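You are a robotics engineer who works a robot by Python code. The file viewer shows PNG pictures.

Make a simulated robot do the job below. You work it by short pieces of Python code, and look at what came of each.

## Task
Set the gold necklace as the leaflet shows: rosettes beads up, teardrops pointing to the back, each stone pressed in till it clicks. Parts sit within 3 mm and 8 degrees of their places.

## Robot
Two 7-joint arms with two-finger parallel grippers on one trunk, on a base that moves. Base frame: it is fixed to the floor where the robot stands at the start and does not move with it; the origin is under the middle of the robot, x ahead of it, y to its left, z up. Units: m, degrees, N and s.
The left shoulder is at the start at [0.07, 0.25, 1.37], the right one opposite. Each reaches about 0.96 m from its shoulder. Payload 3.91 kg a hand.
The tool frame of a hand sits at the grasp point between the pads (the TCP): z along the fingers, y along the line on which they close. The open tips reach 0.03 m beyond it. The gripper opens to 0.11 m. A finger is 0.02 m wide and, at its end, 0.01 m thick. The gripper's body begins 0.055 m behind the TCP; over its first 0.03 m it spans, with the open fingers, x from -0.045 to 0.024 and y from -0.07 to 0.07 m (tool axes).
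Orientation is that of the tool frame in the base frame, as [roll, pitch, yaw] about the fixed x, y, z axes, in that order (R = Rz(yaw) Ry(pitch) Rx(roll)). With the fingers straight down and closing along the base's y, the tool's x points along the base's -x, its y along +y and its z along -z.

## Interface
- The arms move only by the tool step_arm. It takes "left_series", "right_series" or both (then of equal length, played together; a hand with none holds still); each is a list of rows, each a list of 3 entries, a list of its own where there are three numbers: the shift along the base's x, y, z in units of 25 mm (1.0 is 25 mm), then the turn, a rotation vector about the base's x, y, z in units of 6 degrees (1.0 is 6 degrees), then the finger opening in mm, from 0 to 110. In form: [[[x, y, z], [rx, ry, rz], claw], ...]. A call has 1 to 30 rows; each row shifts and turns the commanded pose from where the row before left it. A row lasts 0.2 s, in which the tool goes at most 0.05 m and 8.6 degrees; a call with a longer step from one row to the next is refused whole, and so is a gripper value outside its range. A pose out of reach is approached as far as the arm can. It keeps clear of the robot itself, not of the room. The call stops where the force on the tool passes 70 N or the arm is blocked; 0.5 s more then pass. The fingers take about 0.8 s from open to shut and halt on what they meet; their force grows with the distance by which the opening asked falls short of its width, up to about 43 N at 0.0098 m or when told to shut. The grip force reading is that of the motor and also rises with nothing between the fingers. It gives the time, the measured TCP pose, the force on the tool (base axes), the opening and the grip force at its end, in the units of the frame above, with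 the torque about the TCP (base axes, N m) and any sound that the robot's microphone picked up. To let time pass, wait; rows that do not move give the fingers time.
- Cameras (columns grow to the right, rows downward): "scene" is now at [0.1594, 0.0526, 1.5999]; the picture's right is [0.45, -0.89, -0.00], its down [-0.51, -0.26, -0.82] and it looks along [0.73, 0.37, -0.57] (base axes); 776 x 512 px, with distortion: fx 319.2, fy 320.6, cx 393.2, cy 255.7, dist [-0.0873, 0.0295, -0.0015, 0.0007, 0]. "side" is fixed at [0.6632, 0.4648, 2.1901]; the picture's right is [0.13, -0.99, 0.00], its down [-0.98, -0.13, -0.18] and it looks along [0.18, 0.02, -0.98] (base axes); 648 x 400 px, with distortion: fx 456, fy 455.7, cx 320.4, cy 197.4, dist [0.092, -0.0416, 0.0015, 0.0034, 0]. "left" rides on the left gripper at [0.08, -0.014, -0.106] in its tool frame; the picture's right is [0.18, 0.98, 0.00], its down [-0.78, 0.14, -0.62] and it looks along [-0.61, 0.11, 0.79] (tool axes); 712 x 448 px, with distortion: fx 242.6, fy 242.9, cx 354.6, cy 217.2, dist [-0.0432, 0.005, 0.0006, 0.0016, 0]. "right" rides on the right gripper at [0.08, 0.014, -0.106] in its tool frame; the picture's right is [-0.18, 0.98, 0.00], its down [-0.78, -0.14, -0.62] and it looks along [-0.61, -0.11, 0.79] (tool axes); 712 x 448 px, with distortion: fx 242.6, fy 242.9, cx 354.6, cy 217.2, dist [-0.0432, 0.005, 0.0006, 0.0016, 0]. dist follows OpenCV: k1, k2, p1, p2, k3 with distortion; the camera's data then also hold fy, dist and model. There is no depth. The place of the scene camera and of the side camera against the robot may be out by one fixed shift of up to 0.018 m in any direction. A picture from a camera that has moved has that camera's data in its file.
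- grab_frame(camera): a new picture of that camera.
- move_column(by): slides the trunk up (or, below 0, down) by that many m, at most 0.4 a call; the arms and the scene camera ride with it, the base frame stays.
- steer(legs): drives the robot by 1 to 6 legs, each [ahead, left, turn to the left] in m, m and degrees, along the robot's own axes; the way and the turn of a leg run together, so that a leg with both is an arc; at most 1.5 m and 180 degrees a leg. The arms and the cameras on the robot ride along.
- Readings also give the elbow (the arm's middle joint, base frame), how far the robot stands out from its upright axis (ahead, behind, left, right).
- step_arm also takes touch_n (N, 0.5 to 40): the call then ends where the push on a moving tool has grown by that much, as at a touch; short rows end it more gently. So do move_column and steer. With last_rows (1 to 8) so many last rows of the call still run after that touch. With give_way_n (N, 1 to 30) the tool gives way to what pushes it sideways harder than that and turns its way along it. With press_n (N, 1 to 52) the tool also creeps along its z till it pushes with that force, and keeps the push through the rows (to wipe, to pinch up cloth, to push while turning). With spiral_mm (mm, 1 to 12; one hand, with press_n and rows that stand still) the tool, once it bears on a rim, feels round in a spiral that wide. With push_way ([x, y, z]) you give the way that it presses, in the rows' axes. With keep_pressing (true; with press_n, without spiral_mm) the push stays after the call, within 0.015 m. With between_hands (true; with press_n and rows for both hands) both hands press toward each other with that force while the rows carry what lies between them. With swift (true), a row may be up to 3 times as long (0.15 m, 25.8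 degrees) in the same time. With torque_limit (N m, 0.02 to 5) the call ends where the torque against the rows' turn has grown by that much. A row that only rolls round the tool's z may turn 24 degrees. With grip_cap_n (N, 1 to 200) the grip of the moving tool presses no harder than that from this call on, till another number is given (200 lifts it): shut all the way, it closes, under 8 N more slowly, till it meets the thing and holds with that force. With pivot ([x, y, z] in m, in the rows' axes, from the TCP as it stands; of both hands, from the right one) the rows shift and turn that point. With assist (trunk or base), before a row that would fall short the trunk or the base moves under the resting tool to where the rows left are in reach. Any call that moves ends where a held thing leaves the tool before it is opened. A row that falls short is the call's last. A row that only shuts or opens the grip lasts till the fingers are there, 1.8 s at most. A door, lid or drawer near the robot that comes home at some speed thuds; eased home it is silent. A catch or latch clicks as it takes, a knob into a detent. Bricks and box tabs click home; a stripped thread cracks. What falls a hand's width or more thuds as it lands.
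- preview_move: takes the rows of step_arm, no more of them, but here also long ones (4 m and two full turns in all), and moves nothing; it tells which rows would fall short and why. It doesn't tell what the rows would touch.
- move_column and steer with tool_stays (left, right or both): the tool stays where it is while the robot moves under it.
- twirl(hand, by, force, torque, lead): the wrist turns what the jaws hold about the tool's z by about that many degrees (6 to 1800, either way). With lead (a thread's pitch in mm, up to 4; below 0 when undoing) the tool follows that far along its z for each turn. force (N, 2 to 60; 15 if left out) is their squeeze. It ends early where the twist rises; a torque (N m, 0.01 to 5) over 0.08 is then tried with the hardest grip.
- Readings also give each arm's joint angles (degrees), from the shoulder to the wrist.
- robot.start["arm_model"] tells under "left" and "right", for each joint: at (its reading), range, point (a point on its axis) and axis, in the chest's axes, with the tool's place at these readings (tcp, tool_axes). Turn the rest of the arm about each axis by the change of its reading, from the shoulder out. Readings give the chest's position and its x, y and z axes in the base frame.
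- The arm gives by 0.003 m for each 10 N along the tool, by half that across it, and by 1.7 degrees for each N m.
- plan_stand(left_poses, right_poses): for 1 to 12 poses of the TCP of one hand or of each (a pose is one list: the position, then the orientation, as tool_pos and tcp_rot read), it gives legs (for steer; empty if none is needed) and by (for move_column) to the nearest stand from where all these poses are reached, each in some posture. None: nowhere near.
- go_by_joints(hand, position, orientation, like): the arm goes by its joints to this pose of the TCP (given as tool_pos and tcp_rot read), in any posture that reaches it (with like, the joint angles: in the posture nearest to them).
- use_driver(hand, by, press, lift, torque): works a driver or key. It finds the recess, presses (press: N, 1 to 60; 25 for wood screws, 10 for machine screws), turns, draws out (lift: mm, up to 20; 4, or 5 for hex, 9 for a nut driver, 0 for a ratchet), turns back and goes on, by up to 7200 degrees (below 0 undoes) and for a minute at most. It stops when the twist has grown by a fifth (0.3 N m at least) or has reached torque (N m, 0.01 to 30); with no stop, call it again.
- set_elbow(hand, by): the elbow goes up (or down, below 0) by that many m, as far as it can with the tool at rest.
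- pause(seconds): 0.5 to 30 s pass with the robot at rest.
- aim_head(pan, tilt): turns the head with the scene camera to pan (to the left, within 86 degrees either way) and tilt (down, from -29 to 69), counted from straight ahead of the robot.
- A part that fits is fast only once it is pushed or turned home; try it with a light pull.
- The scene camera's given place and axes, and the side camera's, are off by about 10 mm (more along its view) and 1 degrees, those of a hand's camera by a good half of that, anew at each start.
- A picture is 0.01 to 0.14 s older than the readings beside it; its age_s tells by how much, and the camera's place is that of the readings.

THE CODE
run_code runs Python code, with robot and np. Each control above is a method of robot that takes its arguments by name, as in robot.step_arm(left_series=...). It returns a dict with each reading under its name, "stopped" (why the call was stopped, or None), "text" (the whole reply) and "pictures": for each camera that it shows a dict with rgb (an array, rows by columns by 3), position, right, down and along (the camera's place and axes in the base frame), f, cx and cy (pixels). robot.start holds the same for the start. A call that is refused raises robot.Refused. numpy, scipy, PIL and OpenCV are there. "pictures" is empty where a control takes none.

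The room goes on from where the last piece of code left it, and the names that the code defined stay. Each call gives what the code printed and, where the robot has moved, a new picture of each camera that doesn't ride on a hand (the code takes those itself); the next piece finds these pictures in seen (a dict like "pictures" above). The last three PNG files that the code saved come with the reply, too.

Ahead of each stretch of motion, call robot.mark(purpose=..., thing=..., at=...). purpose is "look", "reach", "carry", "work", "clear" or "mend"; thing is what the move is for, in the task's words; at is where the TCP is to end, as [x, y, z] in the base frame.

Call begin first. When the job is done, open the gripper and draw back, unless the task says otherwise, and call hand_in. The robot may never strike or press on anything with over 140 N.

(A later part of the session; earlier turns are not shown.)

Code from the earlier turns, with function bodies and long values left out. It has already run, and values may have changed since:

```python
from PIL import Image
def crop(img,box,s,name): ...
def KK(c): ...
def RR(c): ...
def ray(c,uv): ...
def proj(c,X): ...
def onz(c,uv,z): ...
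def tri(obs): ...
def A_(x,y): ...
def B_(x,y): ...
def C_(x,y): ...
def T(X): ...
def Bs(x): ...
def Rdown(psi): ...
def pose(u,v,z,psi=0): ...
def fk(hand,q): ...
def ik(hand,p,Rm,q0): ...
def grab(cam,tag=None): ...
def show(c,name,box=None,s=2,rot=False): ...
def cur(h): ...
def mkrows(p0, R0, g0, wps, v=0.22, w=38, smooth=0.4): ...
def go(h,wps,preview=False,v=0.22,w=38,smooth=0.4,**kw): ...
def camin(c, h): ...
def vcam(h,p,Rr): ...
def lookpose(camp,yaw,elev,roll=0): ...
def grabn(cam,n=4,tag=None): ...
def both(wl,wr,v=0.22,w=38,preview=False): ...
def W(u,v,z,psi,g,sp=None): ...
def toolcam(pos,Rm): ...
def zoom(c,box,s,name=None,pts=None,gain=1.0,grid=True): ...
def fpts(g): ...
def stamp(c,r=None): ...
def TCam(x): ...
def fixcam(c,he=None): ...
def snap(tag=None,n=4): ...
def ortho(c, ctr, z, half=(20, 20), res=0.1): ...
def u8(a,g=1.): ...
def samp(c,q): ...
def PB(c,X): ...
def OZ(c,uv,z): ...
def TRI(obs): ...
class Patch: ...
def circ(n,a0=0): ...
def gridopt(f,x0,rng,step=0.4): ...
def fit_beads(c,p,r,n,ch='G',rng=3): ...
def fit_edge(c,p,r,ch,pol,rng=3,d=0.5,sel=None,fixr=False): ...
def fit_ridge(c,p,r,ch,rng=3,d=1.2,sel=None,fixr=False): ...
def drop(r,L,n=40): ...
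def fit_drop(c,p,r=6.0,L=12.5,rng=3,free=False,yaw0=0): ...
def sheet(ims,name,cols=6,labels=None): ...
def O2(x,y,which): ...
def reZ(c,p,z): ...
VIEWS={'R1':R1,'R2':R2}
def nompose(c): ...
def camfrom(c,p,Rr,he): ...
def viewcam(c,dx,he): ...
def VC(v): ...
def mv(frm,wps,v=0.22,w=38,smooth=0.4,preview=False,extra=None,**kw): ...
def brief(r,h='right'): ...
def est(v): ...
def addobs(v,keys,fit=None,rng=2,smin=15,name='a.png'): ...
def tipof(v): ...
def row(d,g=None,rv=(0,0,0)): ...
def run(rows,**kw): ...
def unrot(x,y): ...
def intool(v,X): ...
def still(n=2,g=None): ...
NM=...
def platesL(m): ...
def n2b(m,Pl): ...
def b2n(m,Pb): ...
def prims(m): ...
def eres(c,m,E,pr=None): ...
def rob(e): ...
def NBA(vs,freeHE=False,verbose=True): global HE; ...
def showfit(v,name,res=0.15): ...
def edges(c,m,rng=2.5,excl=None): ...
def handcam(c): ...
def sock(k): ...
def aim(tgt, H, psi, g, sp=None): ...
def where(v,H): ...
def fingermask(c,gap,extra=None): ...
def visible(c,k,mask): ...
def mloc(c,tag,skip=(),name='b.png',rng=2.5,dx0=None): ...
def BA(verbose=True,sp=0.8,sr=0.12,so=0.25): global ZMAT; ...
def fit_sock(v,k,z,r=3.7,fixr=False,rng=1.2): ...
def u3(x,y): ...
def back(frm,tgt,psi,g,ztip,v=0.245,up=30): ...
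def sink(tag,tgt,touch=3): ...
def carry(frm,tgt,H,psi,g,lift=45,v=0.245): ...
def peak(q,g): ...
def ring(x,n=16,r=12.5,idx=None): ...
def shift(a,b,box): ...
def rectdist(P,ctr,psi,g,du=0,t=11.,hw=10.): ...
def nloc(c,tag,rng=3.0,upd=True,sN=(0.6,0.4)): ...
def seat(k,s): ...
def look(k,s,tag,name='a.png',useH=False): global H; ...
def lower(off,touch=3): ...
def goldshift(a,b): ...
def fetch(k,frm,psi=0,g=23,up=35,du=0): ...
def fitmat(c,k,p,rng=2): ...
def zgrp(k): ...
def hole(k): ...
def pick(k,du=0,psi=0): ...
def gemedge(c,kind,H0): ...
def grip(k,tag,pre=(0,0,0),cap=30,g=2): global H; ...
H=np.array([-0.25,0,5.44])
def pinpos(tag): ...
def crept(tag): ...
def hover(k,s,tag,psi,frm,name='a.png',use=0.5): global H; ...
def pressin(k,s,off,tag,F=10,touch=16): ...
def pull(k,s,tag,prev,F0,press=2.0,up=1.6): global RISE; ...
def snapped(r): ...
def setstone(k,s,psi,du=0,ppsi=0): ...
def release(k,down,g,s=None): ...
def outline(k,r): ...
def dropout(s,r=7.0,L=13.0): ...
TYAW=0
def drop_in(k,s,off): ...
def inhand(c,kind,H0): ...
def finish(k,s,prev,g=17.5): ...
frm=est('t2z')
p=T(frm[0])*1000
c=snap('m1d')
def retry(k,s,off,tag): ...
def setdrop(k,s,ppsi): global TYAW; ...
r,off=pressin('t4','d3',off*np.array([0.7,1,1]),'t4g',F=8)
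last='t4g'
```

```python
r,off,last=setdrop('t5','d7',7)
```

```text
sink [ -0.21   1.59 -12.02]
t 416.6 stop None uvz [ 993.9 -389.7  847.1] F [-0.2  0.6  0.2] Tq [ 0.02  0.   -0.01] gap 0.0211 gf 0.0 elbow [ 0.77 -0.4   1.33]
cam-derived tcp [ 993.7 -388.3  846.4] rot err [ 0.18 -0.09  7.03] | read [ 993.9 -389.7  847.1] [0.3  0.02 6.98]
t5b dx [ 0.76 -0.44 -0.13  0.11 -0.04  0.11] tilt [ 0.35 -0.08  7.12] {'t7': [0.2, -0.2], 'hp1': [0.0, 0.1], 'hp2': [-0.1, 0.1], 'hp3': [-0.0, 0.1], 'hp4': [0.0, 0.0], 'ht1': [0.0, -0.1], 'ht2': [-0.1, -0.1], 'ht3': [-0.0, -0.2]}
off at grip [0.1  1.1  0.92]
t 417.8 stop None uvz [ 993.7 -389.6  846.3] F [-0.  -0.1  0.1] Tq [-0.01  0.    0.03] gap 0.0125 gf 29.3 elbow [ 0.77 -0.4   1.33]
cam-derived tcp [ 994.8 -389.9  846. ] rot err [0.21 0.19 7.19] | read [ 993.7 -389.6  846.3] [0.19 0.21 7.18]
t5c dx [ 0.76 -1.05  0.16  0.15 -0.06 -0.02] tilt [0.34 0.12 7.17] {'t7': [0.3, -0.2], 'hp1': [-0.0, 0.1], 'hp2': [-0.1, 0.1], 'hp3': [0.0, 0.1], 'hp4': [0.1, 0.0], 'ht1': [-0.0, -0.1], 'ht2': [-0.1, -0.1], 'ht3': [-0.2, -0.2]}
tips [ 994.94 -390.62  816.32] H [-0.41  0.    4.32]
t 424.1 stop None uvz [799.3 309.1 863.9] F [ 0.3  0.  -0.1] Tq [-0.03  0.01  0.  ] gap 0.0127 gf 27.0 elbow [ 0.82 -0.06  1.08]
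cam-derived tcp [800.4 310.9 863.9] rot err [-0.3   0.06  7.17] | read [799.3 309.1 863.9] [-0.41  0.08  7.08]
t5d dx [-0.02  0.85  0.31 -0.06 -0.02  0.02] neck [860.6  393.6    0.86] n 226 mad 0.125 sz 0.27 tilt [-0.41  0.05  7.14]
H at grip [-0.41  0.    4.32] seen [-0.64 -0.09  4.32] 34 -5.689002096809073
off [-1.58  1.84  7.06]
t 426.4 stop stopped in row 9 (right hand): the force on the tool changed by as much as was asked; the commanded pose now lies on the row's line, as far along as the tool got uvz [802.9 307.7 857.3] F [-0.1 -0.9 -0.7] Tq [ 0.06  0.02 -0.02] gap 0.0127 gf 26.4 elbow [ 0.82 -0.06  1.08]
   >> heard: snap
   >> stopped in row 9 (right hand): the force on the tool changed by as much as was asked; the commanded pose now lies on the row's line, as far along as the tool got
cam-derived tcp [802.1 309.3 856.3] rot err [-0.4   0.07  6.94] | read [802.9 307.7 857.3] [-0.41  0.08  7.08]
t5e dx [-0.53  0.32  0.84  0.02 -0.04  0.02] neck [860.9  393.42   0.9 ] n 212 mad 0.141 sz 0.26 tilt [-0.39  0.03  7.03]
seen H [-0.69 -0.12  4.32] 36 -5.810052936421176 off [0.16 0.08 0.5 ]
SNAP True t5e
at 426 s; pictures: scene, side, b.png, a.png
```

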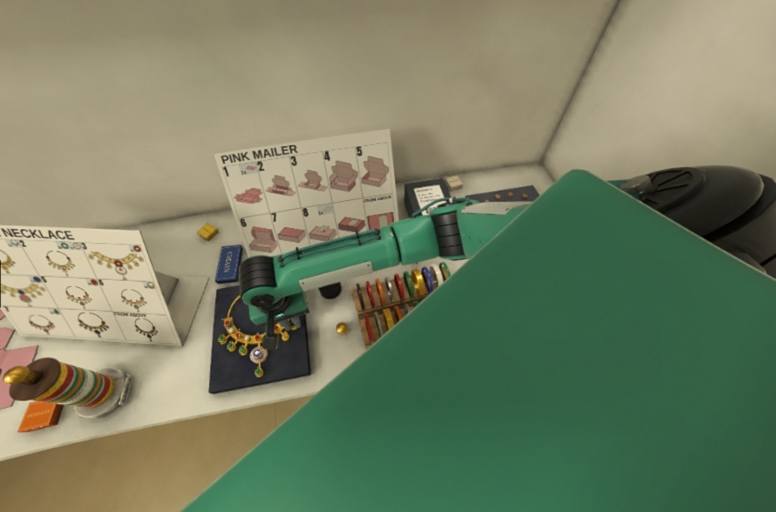

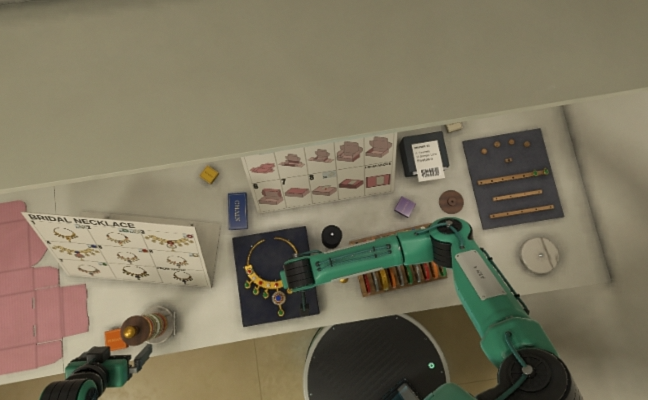

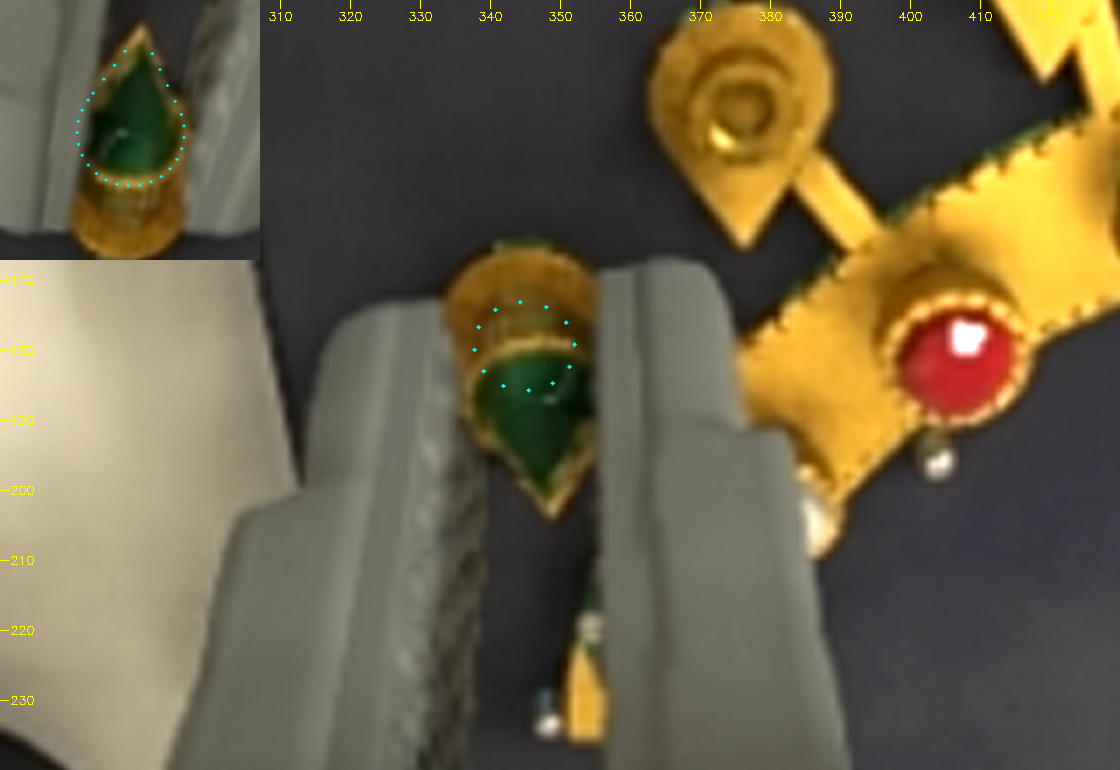

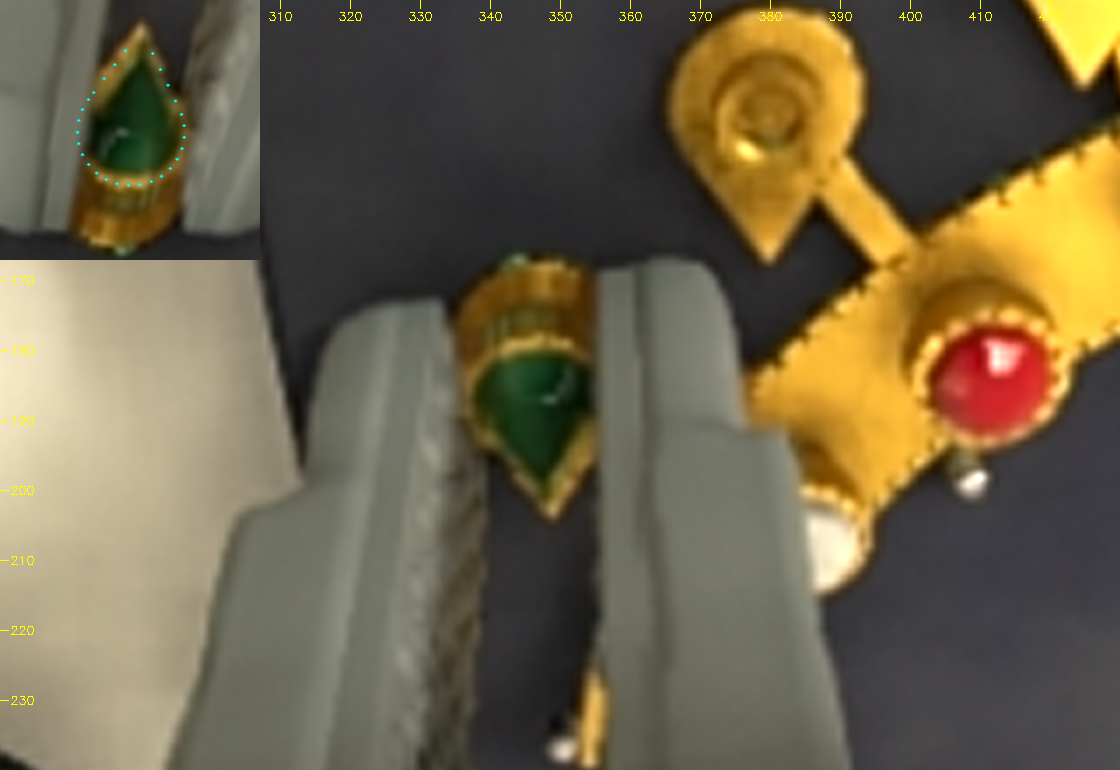

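```python
finish('t5','d7',last,g=17.5); sp_=fetch('t6','t5z',psi=0,g=22,up=40)
```

```text
t 428.0 stop None uvz [802.7 307.  857.7] F [ 1.  -0.3 -0.2] Tq [0.06 0.05 0.03] gap 0.0127 gf 26.4 elbow [ 0.82 -0.06  1.08]
cam-derived tcp [803.6 308.1 857.3] rot err [-0.39  0.04  7.1 ] | read [802.7 307.  857.7] [-0.51  0.07  7.18]
hand rose 0.72 necklace shift in picture [-0. -0.] (a loose stone would give about -0.6 px)
t 429.5 stop None uvz [802.8 307.5 858. ] F [ 0.5 -0.  -0.6] Tq [-0.01  0.01 -0.02] gap 0.0176 gf 0.1 elbow [ 0.82 -0.06  1.08]
cam-derived tcp [803.3 309.  857.9] rot err [-0.51  0.02  7.17] | read [802.8 307.5 858. ] [-0.51  0.07  7.18]
t5z dx [-0.21  0.22  0.09 -0.05 -0.05  0.01] neck [861.23 393.07   1.26] n 211 mad 0.124 sz 0.25 tilt [-0.56 -0.    7.18]
t5z necklace against pins {'c': [-0.8, -1.9], 'l': [-1.5, -1.4], 'r': [0.5, -1.4], 'ol': [-2.4, -0.4], 'or': [0.5, -0.7]}
t 435.6 stop None uvz [ 997.3 -422.8  858.2] F [-0.3 -0.9  1.3] Tq [-0.01  0.01  0.04] gap 0.0219 gf 0.0 elbow [ 0.76 -0.4   1.34]
cam-derived tcp [ 996.3 -421.   858.4] rot err [ 0.35 -0.15  0.15] | read [ 997.3 -422.8  858.2] [0.3  0.   0.08]
t6a dx [-0.53 -0.61 -0.37  0.04 -0.1   0.09] tilt [ 0.37 -0.18  0.21] {'t6': [0.3, -0.2], 'hp1': [0.0, 0.1], 'hp2': [-0.0, 0.1], 'hp3': [0.1, 0.1], 'hp4': [0.1, 0.0], 'ht1': [-0.0, -0.1], 'ht2': [-0.0, -0.0], 'ht3': [-0.1, -0.1], 'ht4': [-0.1, -0.2], 'ht5': [-0.1, -0.1]}
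[ 996.3665 -422.3131  827.9433] [ 994.9596 -422.4024  820.6393]
at 436 s; pictures: scene, side, b.png, a.png
```

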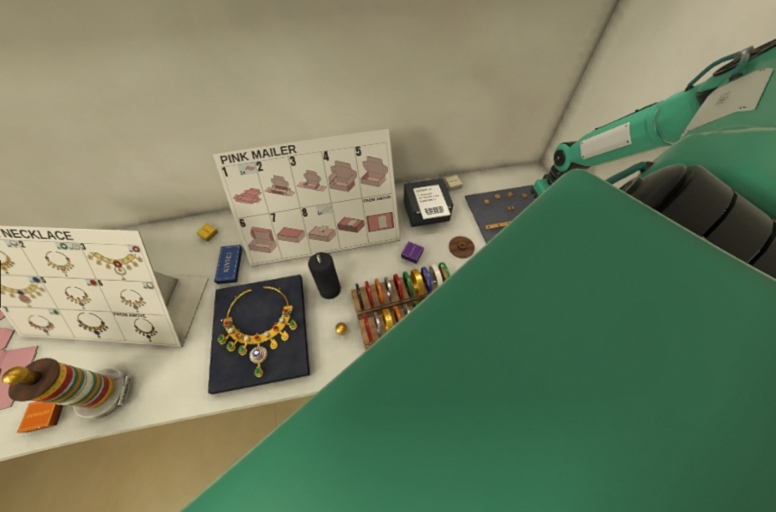

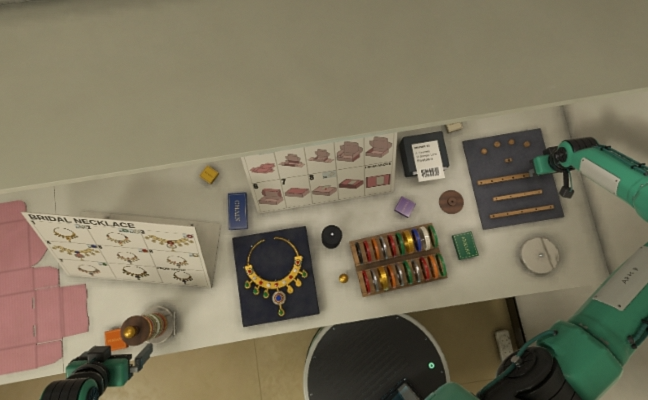

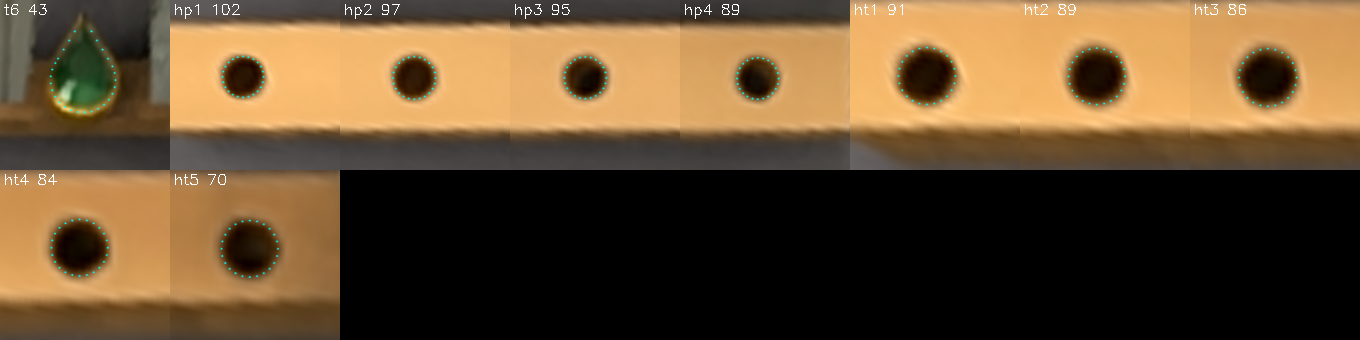

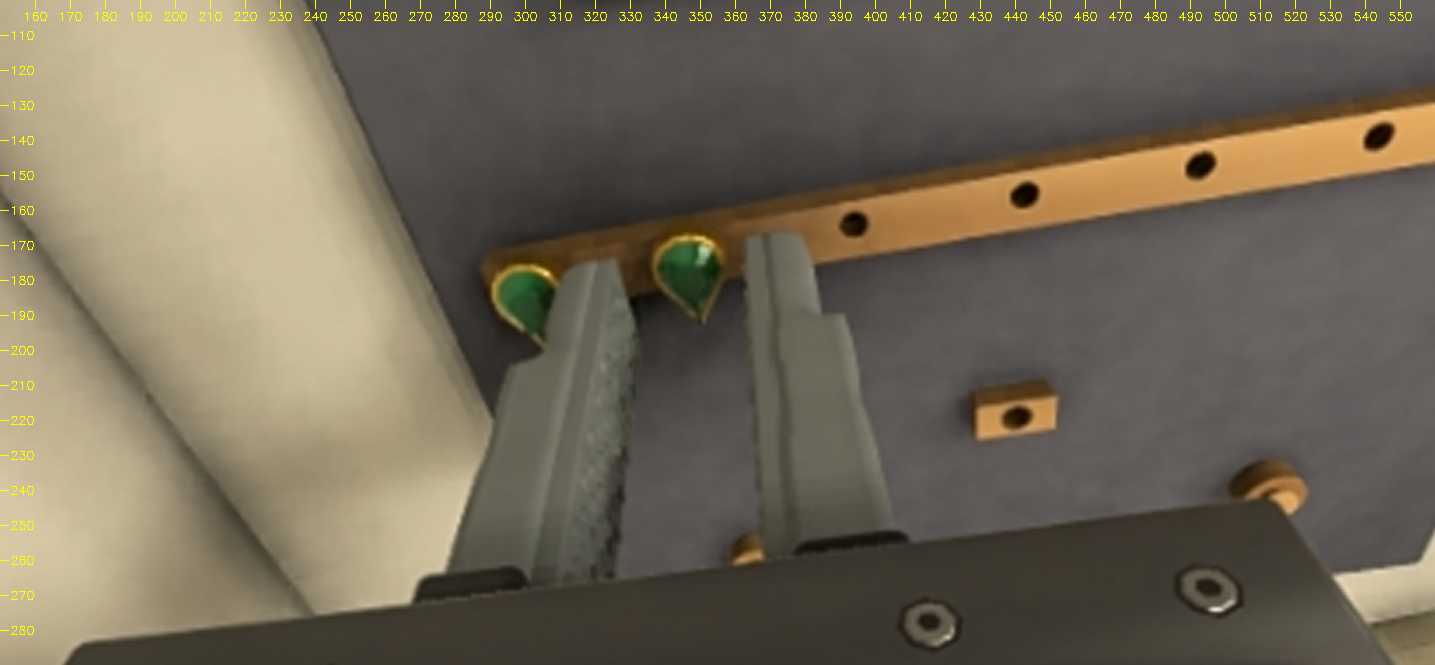

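```python
r,off,last=setdrop('t6','d6',0)
```

```text
sink [ -1.69   0.06 -11.34]
t 437.0 stop None uvz [ 993.5 -422.6  847.4] F [ 0.3 -0.1 -0.3] Tq [-0.    0.02  0.  ] gap 0.0219 gf 0.0 elbow [ 0.76 -0.4   1.33]
cam-derived tcp [ 992.4 -422.4  847.6] rot err [ 0.28 -0.1   0.16] | read [ 993.5 -422.6  847.4] [0.3  0.   0.08]
t6b dx [ 1.01 -0.34  0.29  0.08 -0.12  0.05] tilt [ 0.37 -0.17  0.17] {'t6': [0.3, -0.2], 'hp1': [0.0, 0.1], 'hp2': [0.0, 0.1], 'hp3': [0.0, 0.1], 'hp4': [0.1, 0.0], 'ht1': [-0.0, -0.1], 'ht2': [-0.1, -0.0], 'ht3': [-0.1, -0.2], 'ht4': [-0.2, -0.2]}
off at grip [-0.64 -0.37  2.08]
t 438.3 stop None uvz [ 993.  -422.1  846. ] F [-0.8 -0.8  0.9] Tq [0.01 0.02 0.  ] gap 0.0128 gf 25.3 elbow [ 0.76 -0.4   1.33]
cam-derived tcp [ 993.  -420.2  845.2] rot err [0.36 0.14 0.12] | read [ 993.  -422.1  846. ] [0.5  0.3  0.08]
t6c dx [ 0.89 -0.95  0.59  0.02 -0.11  0.06] tilt [0.45 0.11 0.17] {'hp1': [0.0, 0.1], 'hp2': [0.0, 0.0], 'hp3': [0.0, 0.1], 'hp4': [0.1, -0.0], 'ht1': [0.1, -0.0], 'ht2': [-0.1, -0.0], 'ht3': [-0.1, -0.1], 'ht4': [-0.1, -0.2]}
tips [ 993.83 -421.86  816.2 ] H [0.84 0.   4.44]
t 444.6 stop None uvz [779.  328.  864.1] F [0.1 0.6 0.4] Tq [ 0.02  0.   -0.01] gap 0.0128 gf 25.5 elbow [ 0.81 -0.05  1.07]
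cam-derived tcp [779.3 329.5 863.8] rot err [ 0.13 -0.18  0.57] | read [779.  328.  864.1] [ 0.   -0.2   0.48]
t6d dx [-0.66  0.12  0.21 -0.01 -0.04  0.03] neck [861.6  393.01   1.16] n 210 mad 0.14 sz 0.2 tilt [ 0.06 -0.23  0.56]
H at grip [0.84 0.   4.44] seen [ 0.86 -0.05  4.44] 42 1.0040051804964352
off [-0.59  0.06  7.16]
t 447.0 stop stopped in row 9 (right hand): the force on the tool changed by as much as was asked; the commanded pose now lies on the row's line, as far along as the tool got uvz [779.6 327.3 856.9] F [-0.3 -0.3 -1.3] Tq [ 0.04 -0.01  0.02] gap 0.0128 gf 25.9 elbow [ 0.8  -0.04  1.07]
   >> heard: snap
   >> stopped in row 9 (right hand): the force on the tool changed by as much as was asked; the commanded pose now lies on the row's line, as far along as the tool got
cam-derived tcp [779.7 330.3 857.7] rot err [ 0.17 -0.25  0.64] | read [779.6 327.3 856.9] [ 0.   -0.2   0.48]
t6e dx [-0.27  0.    0.38  0.03  0.    0.01] neck [861.76 393.     1.15] n 191 mad 0.163 sz 0.25 tilt [ 0.12 -0.22  0.57]
seen H [ 0.85 -0.1   4.44] 40 1.0882354697216945 off [0.09 0.04 0.68]
SNAP True t6e
at 447 s; pictures: scene, side, b.png, a.png
```

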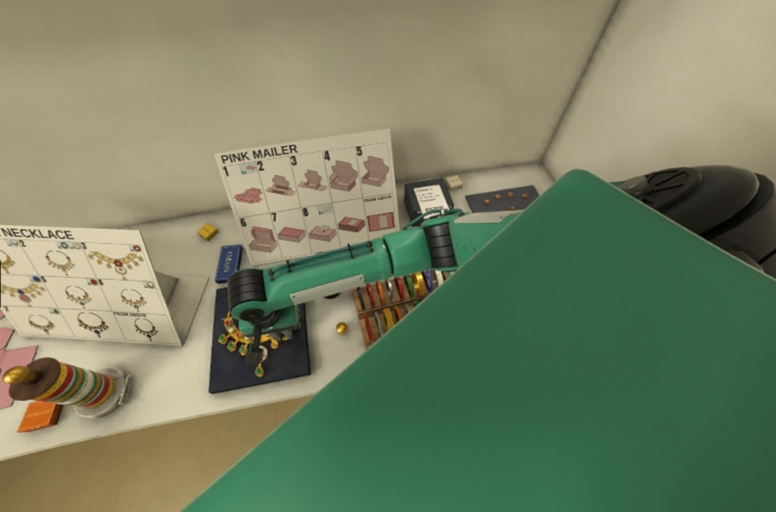

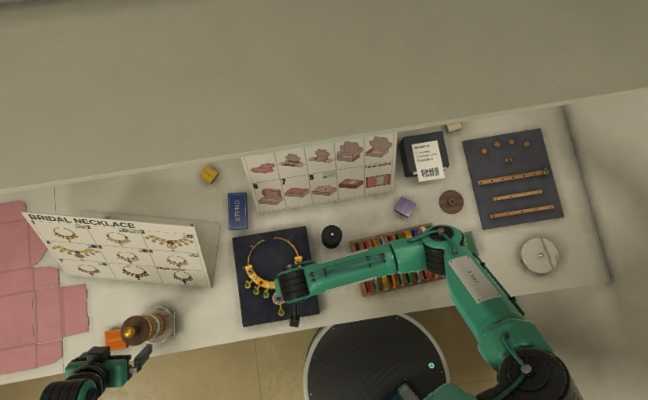

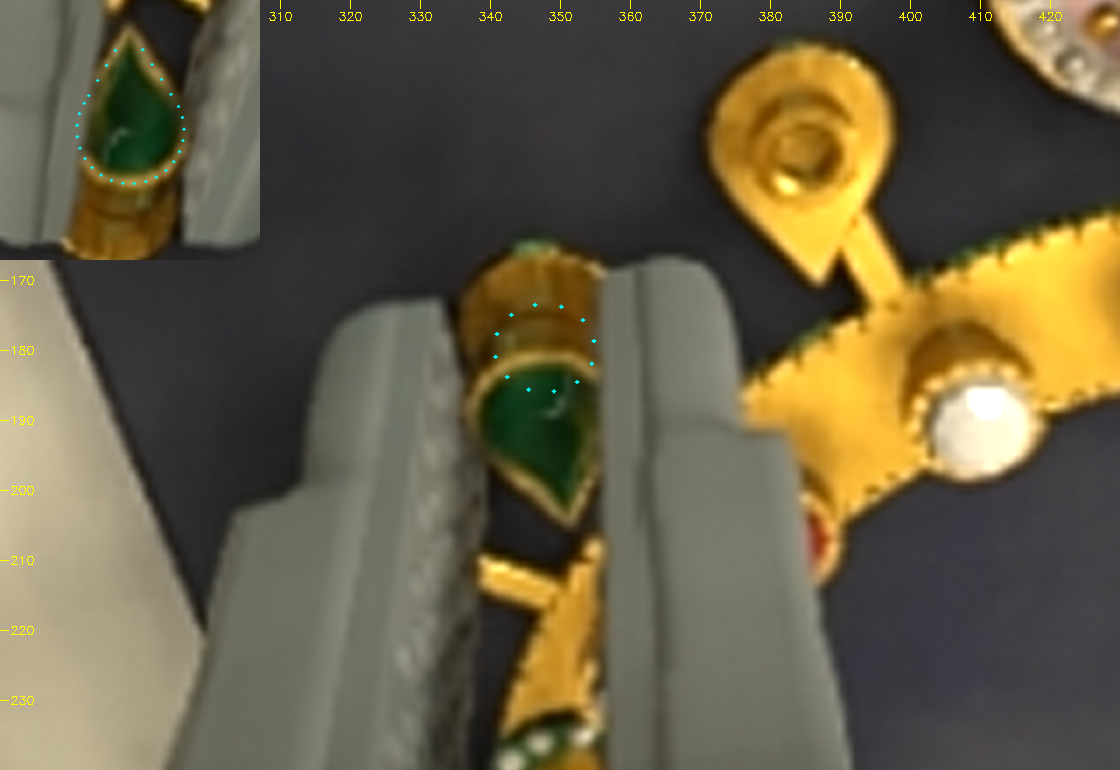

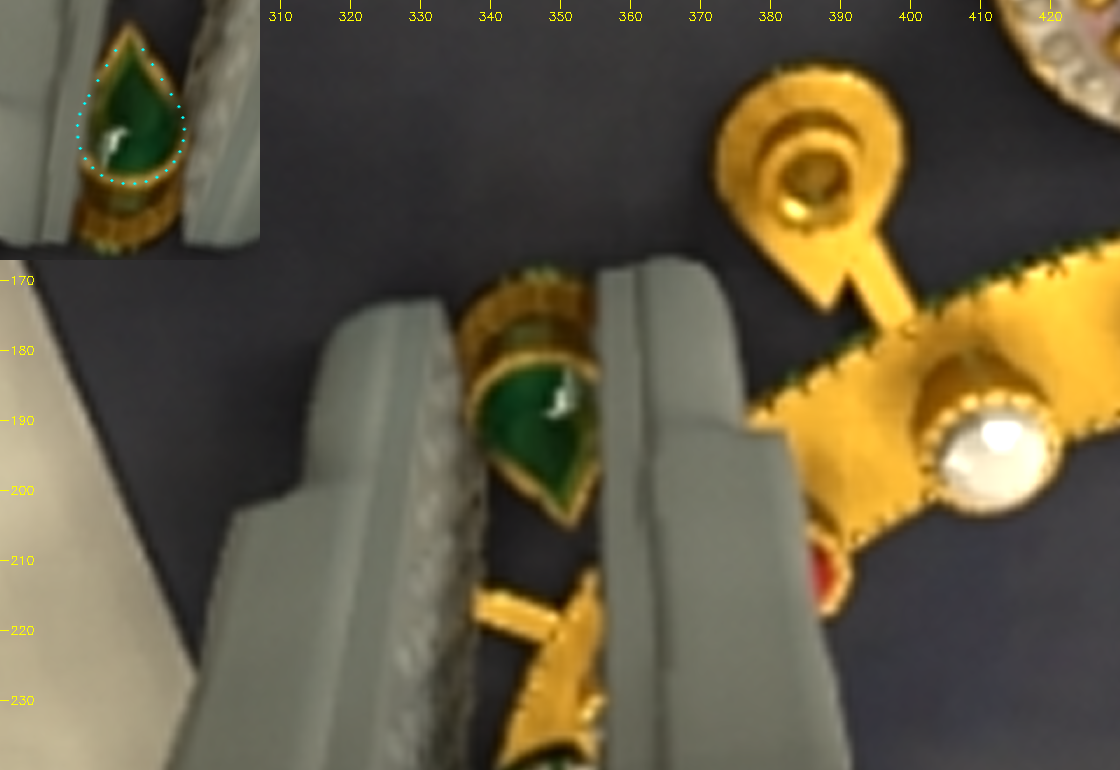

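```python
finish('t6','d6',last,g=17.5); sp_=fetch('t7','t6z',psi=10,g=22,up=40)
```

```text
t 448.7 stop None uvz [780.3 329.  858.6] F [ 0.2 -0.4 -2.8] Tq [-0.02 -0.03  0.  ] gap 0.0128 gf 25.7 elbow [ 0.8  -0.04  1.07]
cam-derived tcp [779.4 329.5 860.2] rot err [-0.22 -0.18  0.68] | read [780.3 329.  858.6] [-0.2  -0.1   0.48]
hand rose 2.1 necklace shift in picture [ 0.05 -0.05] (a loose stone would give about -1.7 px)
t 450.0 stop None uvz [779.2 328.4 857.5] F [ 0.7 -0.  -0.8] Tq [ 0.05  0.02 -0.02] gap 0.0176 gf 0.0 elbow [ 0.8  -0.04  1.07]
cam-derived tcp [778.  330.  857.7] rot err [ 0.06 -0.15  0.6 ] | read [779.2 328.4 857.5] [-0.   -0.    0.58]
t6z dx [ 0.3  -0.37  0.3   0.02 -0.03 -0.02] neck [861.29 393.58   1.16] n 197 mad 0.164 sz 0.23 tilt [ 0.05 -0.11  0.57]
t6z necklace against pins {'c': [-0.7, -1.1], 'l': [-1.3, -1.1], 'ol': [-2.4, -0.3]}
t 456.1 stop None uvz [ 994.9 -455.8  855.1] F [0.3 0.5 0.2] Tq [ 0.02 -0.05 -0.02] gap 0.0217 gf 0.1 elbow [ 0.76 -0.4   1.34]
cam-derived tcp [ 995.2 -454.8  856. ] rot err [-0.18  0.05  9.77] | read [ 994.9 -455.8  855.1] [-0.19 -0.12  9.68]
t7a dx [ 0.78  0.04  0.98  0.03 -0.14  0.15] tilt [-0.16 -0.17  9.88] {'hp1': [0.0, 0.1], 'hp2': [-0.0, 0.1], 'hp3': [0.0, 0.1], 'hp4': [0.1, 0.0], 'ht1': [0.1, -0.1], 'ht2': [-0.0, -0.1], 'ht3': [-0.1, -0.1], 'ht4': [-0.1, -0.2], 'ht5': [-0.1, -0.2]}
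[ 995.963  -455.3308  826.5139] None
at 456 s; pictures: scene, side, b.png, a.png
```

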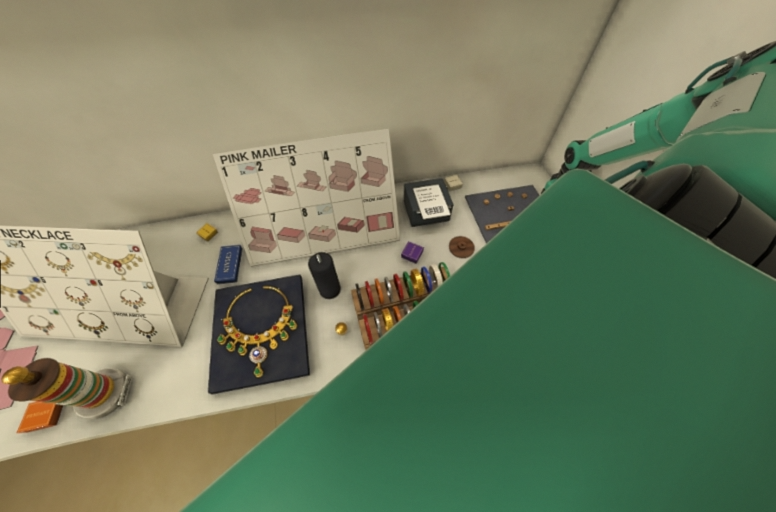

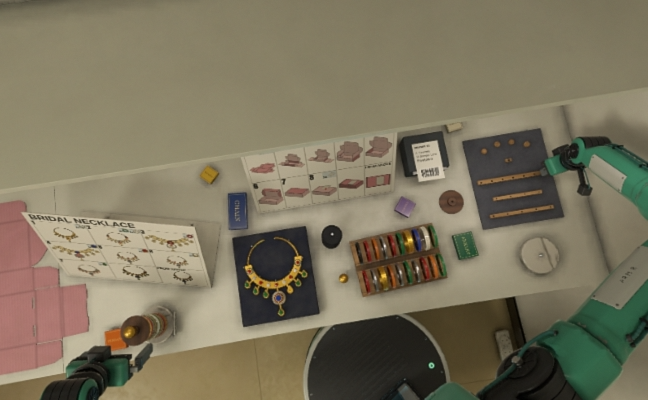

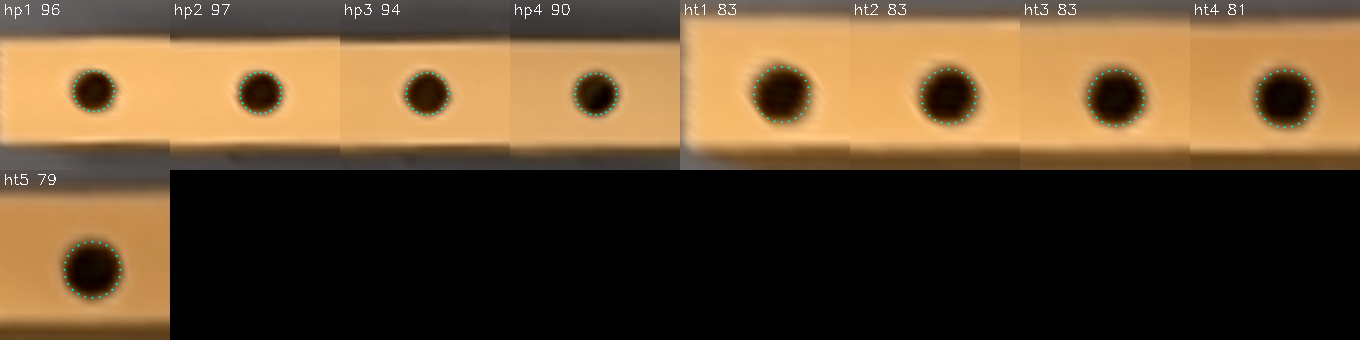

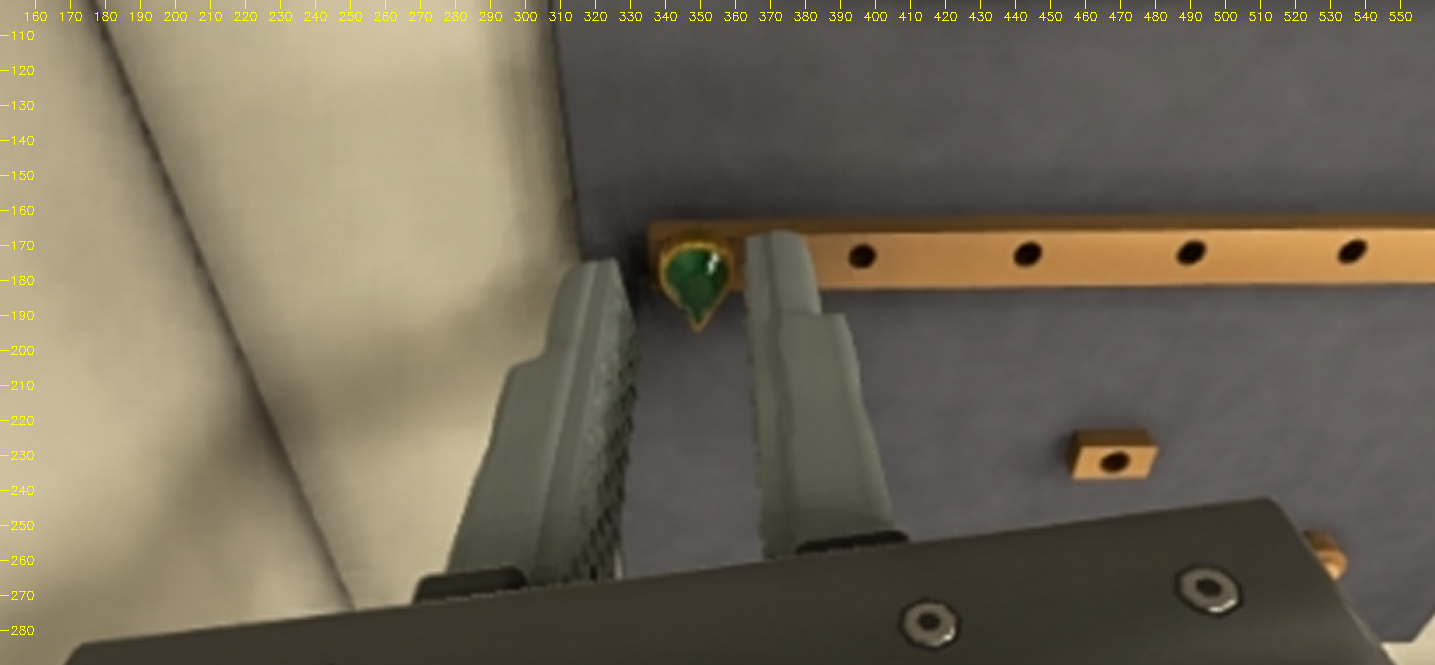

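```python
r,off,last=setdrop('t7','d5',10)
```

```text
sink [-1.11  1.27 -9.91]
t 457.8 stop None uvz [ 994.5 -453.6  845.7] F [0.5 0.3 0.7] Tq [-0.02  0.03 -0.03] gap 0.0217 gf 0.1 elbow [ 0.76 -0.4   1.33]
cam-derived tcp [ 994.6 -451.8  846.7] rot err [-0.11  0.04  9.96] | read [ 994.5 -453.6  845.7] [-0.19 -0.12  9.68]
t7b dx [ 0.61  0.12  1.49  0.02 -0.14  0.1 ] tilt [-0.14 -0.18  9.92] {'hp1': [0.0, 0.1], 'hp2': [0.0, 0.1], 'hp3': [0.0, 0.1], 'hp4': [0.1, 0.0], 'ht1': [0.0, -0.0], 'ht2': [-0.0, -0.0], 'ht3': [-0.1, -0.2], 'ht4': [-0.0, -0.2], 'ht5': [-0.2, -0.2]}
off at grip [0.37 1.43 1.97]
t 459.2 stop None uvz [ 993.7 -453.8  846.8] F [-1.  -0.3  0.1] Tq [ 0.02 -0.04 -0.02] gap 0.0127 gf 25.5 elbow [ 0.76 -0.4   1.32]
cam-derived tcp [ 994.4 -452.9  846.6] rot err [-0.19 -0.26  9.89] | read [ 993.7 -453.8  846.8] [-0.38 -0.23  9.68]
t7c dx [ 1.32 -0.73  0.07  0.02 -0.16  0.12] tilt [-0.28 -0.41  9.9 ] {'hp1': [0.0, 0.1], 'hp2': [-0.1, 0.2], 'hp3': [0.0, 0.2], 'hp4': [0.1, -0.0], 'ht1': [0.0, -0.1], 'ht2': [-0.0, -0.1], 'ht3': [-0.1, -0.1], 'ht4': [-0.1, -0.1], 'ht5': [-0.1, -0.1]}
tips [ 995.59 -454.19  816.77] H [-0.71  0.    3.87]
t 465.7 stop None uvz [764.5 356.  865.4] F [0.  0.5 0.4] Tq [ 0.01  0.02 -0.02] gap 0.012 gf 24.5 elbow [ 0.8  -0.02  1.06]
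cam-derived tcp [765.8 356.4 865.3] rot err [ 0.24 -0.05 10.94] | read [764.5 356.  865.4] [ 0.2   0.02 10.68]
t7d dx [-0.24  0.47 -0.3   0.07  0.    0.03] neck [861.42 393.31   1.1 ] n 172 mad 0.146 sz 0.2 tilt [ 0.29 -0.02 10.84]
H at grip [-0.71  0.    3.87] seen [ 0.01 -0.31  3.87] 35 -6.536194939670738
off [-0.17  0.81  7.48]
t 467.7 stop None uvz [766.5 356.3 856.8] F [ 0.  -0.9  2.1] Tq [-0.08 -0.01 -0.03] gap 0.0126 gf 25.6 elbow [ 0.79 -0.02  1.06]
   >> heard: snap
cam-derived tcp [765.4 355.5 857.2] rot err [ 0.21 -0.07 10.75] | read [766.5 356.3 856.8] [ 0.1   0.01 10.68]
t7e dx [-0.61  0.2   1.42  0.06  0.    0.03] neck [861.77 393.2    1.  ] n 159 mad 0.131 sz 0.21 tilt [ 0.21 -0.03 10.74]
seen H [-0.03 -0.27  3.87] 39 -5.806873806782341 off [0.01 0.16 0.82]
SNAP True t7e
at 468 s; pictures: scene, side, b.png, a.png
```

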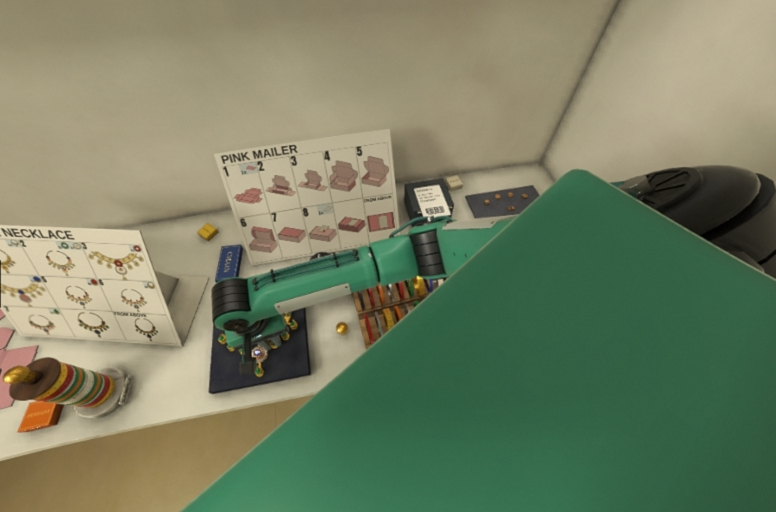

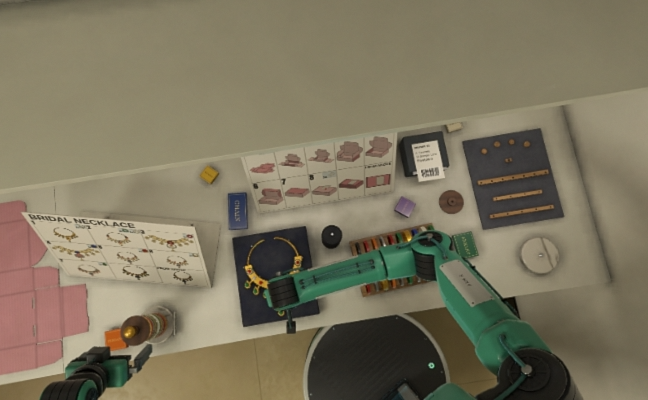

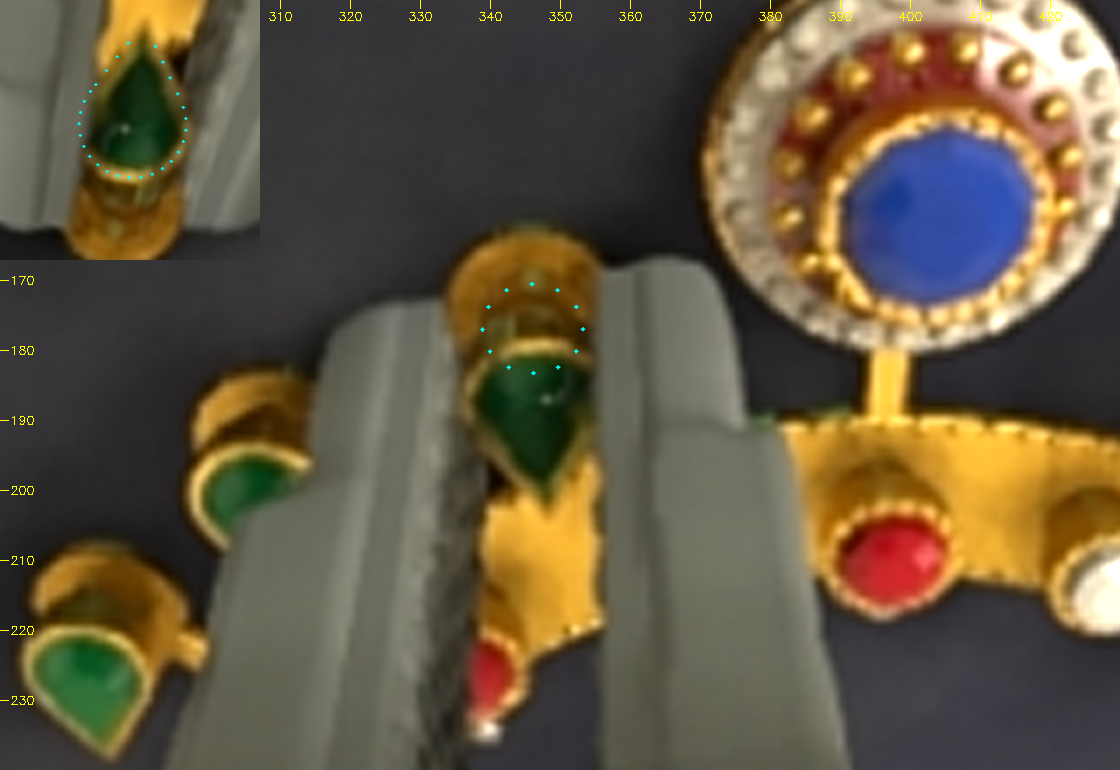

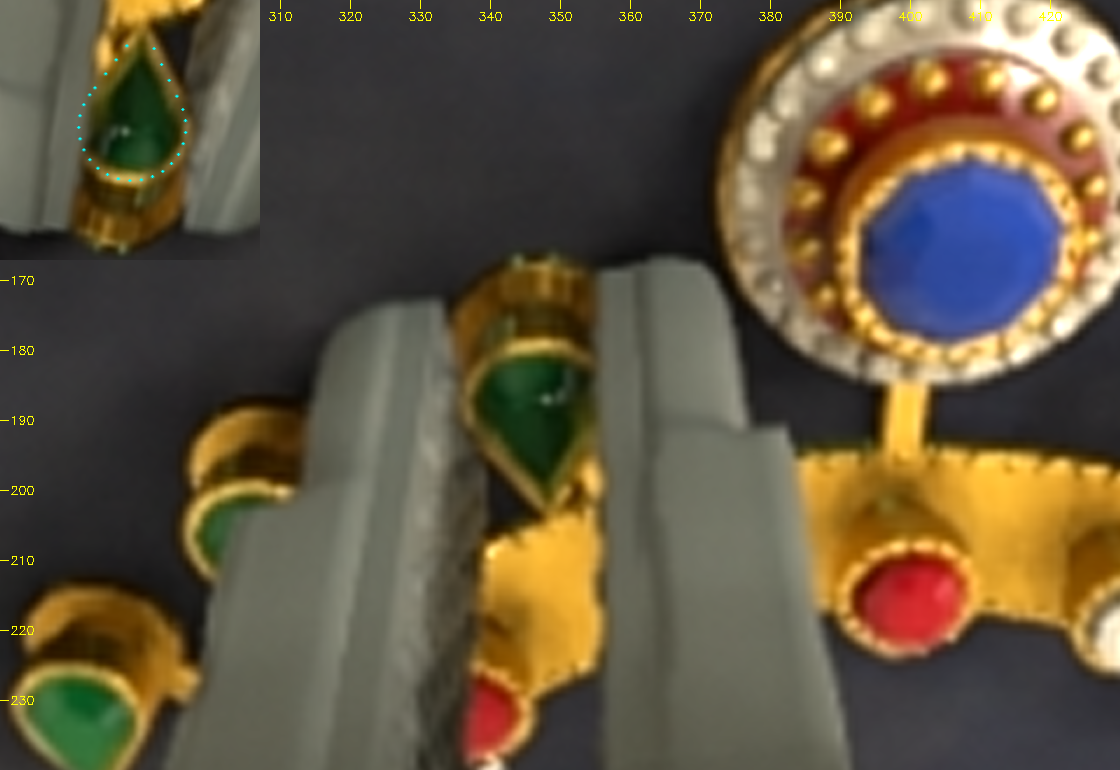

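```python
finish('t7','d5',last,g=17)
frm=est('t7z'); p=T(frm[0])*1000
robot.mark(purpose="clear",thing="gold necklace",at=list(Bs(np.array([790,375,985])/1000)))
r=mv(frm,[W(p[0],p[1],p[2]+14,10.7,17,0.06),W(p[0]+2,p[1]+1,p[2]+40,10,30,0.14),W(790,375,985,5,80,0.2)],extra=still(2,80))
c=snap('end'); print(r['text'][:600])
zoom(c,(230,10,500,200),5,'a.png',gain=1.3)
```

```text
t 469.3 stop None uvz [764.3 356.  858.6] F [0.1 0.1 0.3] Tq [-0.03  0.01 -0.02] gap 0.0126 gf 25.6 elbow [ 0.8  -0.01  1.06]
   >> heard: pop
cam-derived tcp [765.4 356.1 858.8] rot err [ 0.15  0.2  10.93] | read [764.3 356.  858.6] [ 0.07  0.31 10.78]
hand rose 1.71 necklace shift in picture [0.   0.01] (a loose stone would give about -1.4 px)
Traceback (most recent call last):
  File "code119", line 1, in <module>
    finish('t7','d5',last,g=17)
    ~~~~~~^^^^^^^^^^^^^^^^^^^^^
  File "code103", line 5, in finish
    assert 'pop' not in ST['r']['text'], 'popped in the pull'
           ^^^^^^^^^^^^^^^^^^^^^^^^^^^^
AssertionError: popped in the pull
at 469 s; pictures: scene, side
```

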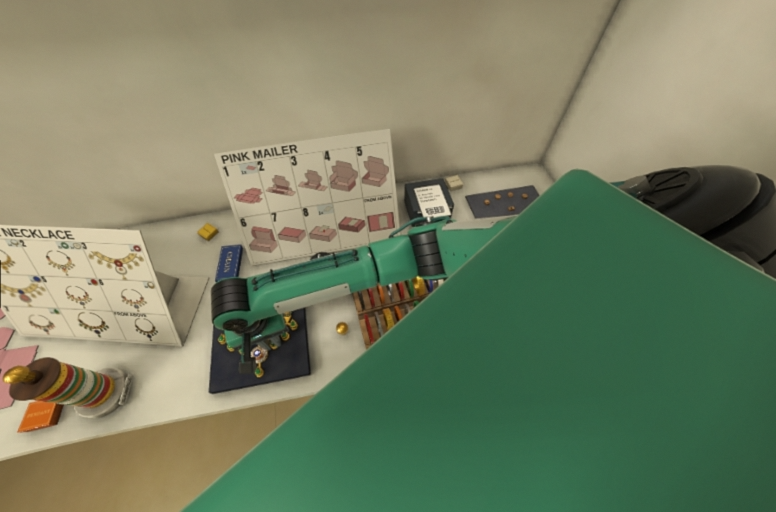

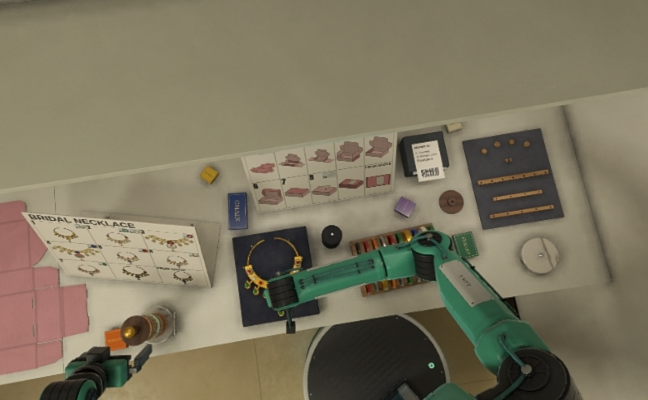

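```python
c=snap('t7p'); nloc(c,'t7p'); o=inhand(c,'t',H); print(o['p'],o['yaw'], where('t7p',H)-seat('t7','d5'))
print(goldshift('t7e','t7p'))
ims=[zoom(VIEWS[t],(270,130,430,240),4.5,None,None,1.3) for t in ('t7e','t7f','t7p')]
d=np.clip(np.abs(ims[0].astype(int)-ims[2].astype(int))*3,0,255).astype(np.uint8)
Image.fromarray(np.vstack([np.hstack(ims[:2]),np.hstack([ims[2],d])])).save('a.png')
```

```text
cam-derived tcp [765.4 356.1 858.8] rot err [ 0.15  0.2  10.93] | read [764.3 356.  858.6] [ 0.07  0.31 10.78]
t7p dx [ 0.44  0.08 -0.05  0.01 -0.   -0.  ] neck [861.52 393.16   0.99] n 156 mad 0.152 sz 0.2 tilt [ 0.12  0.25 10.85]
[-0.0443 -0.2429  3.8731] -5.991967377856404 [0.0431 0.1679 1.0644]
[ 0.0029 -0.0137]
at 469 s; pictures: a.png
```

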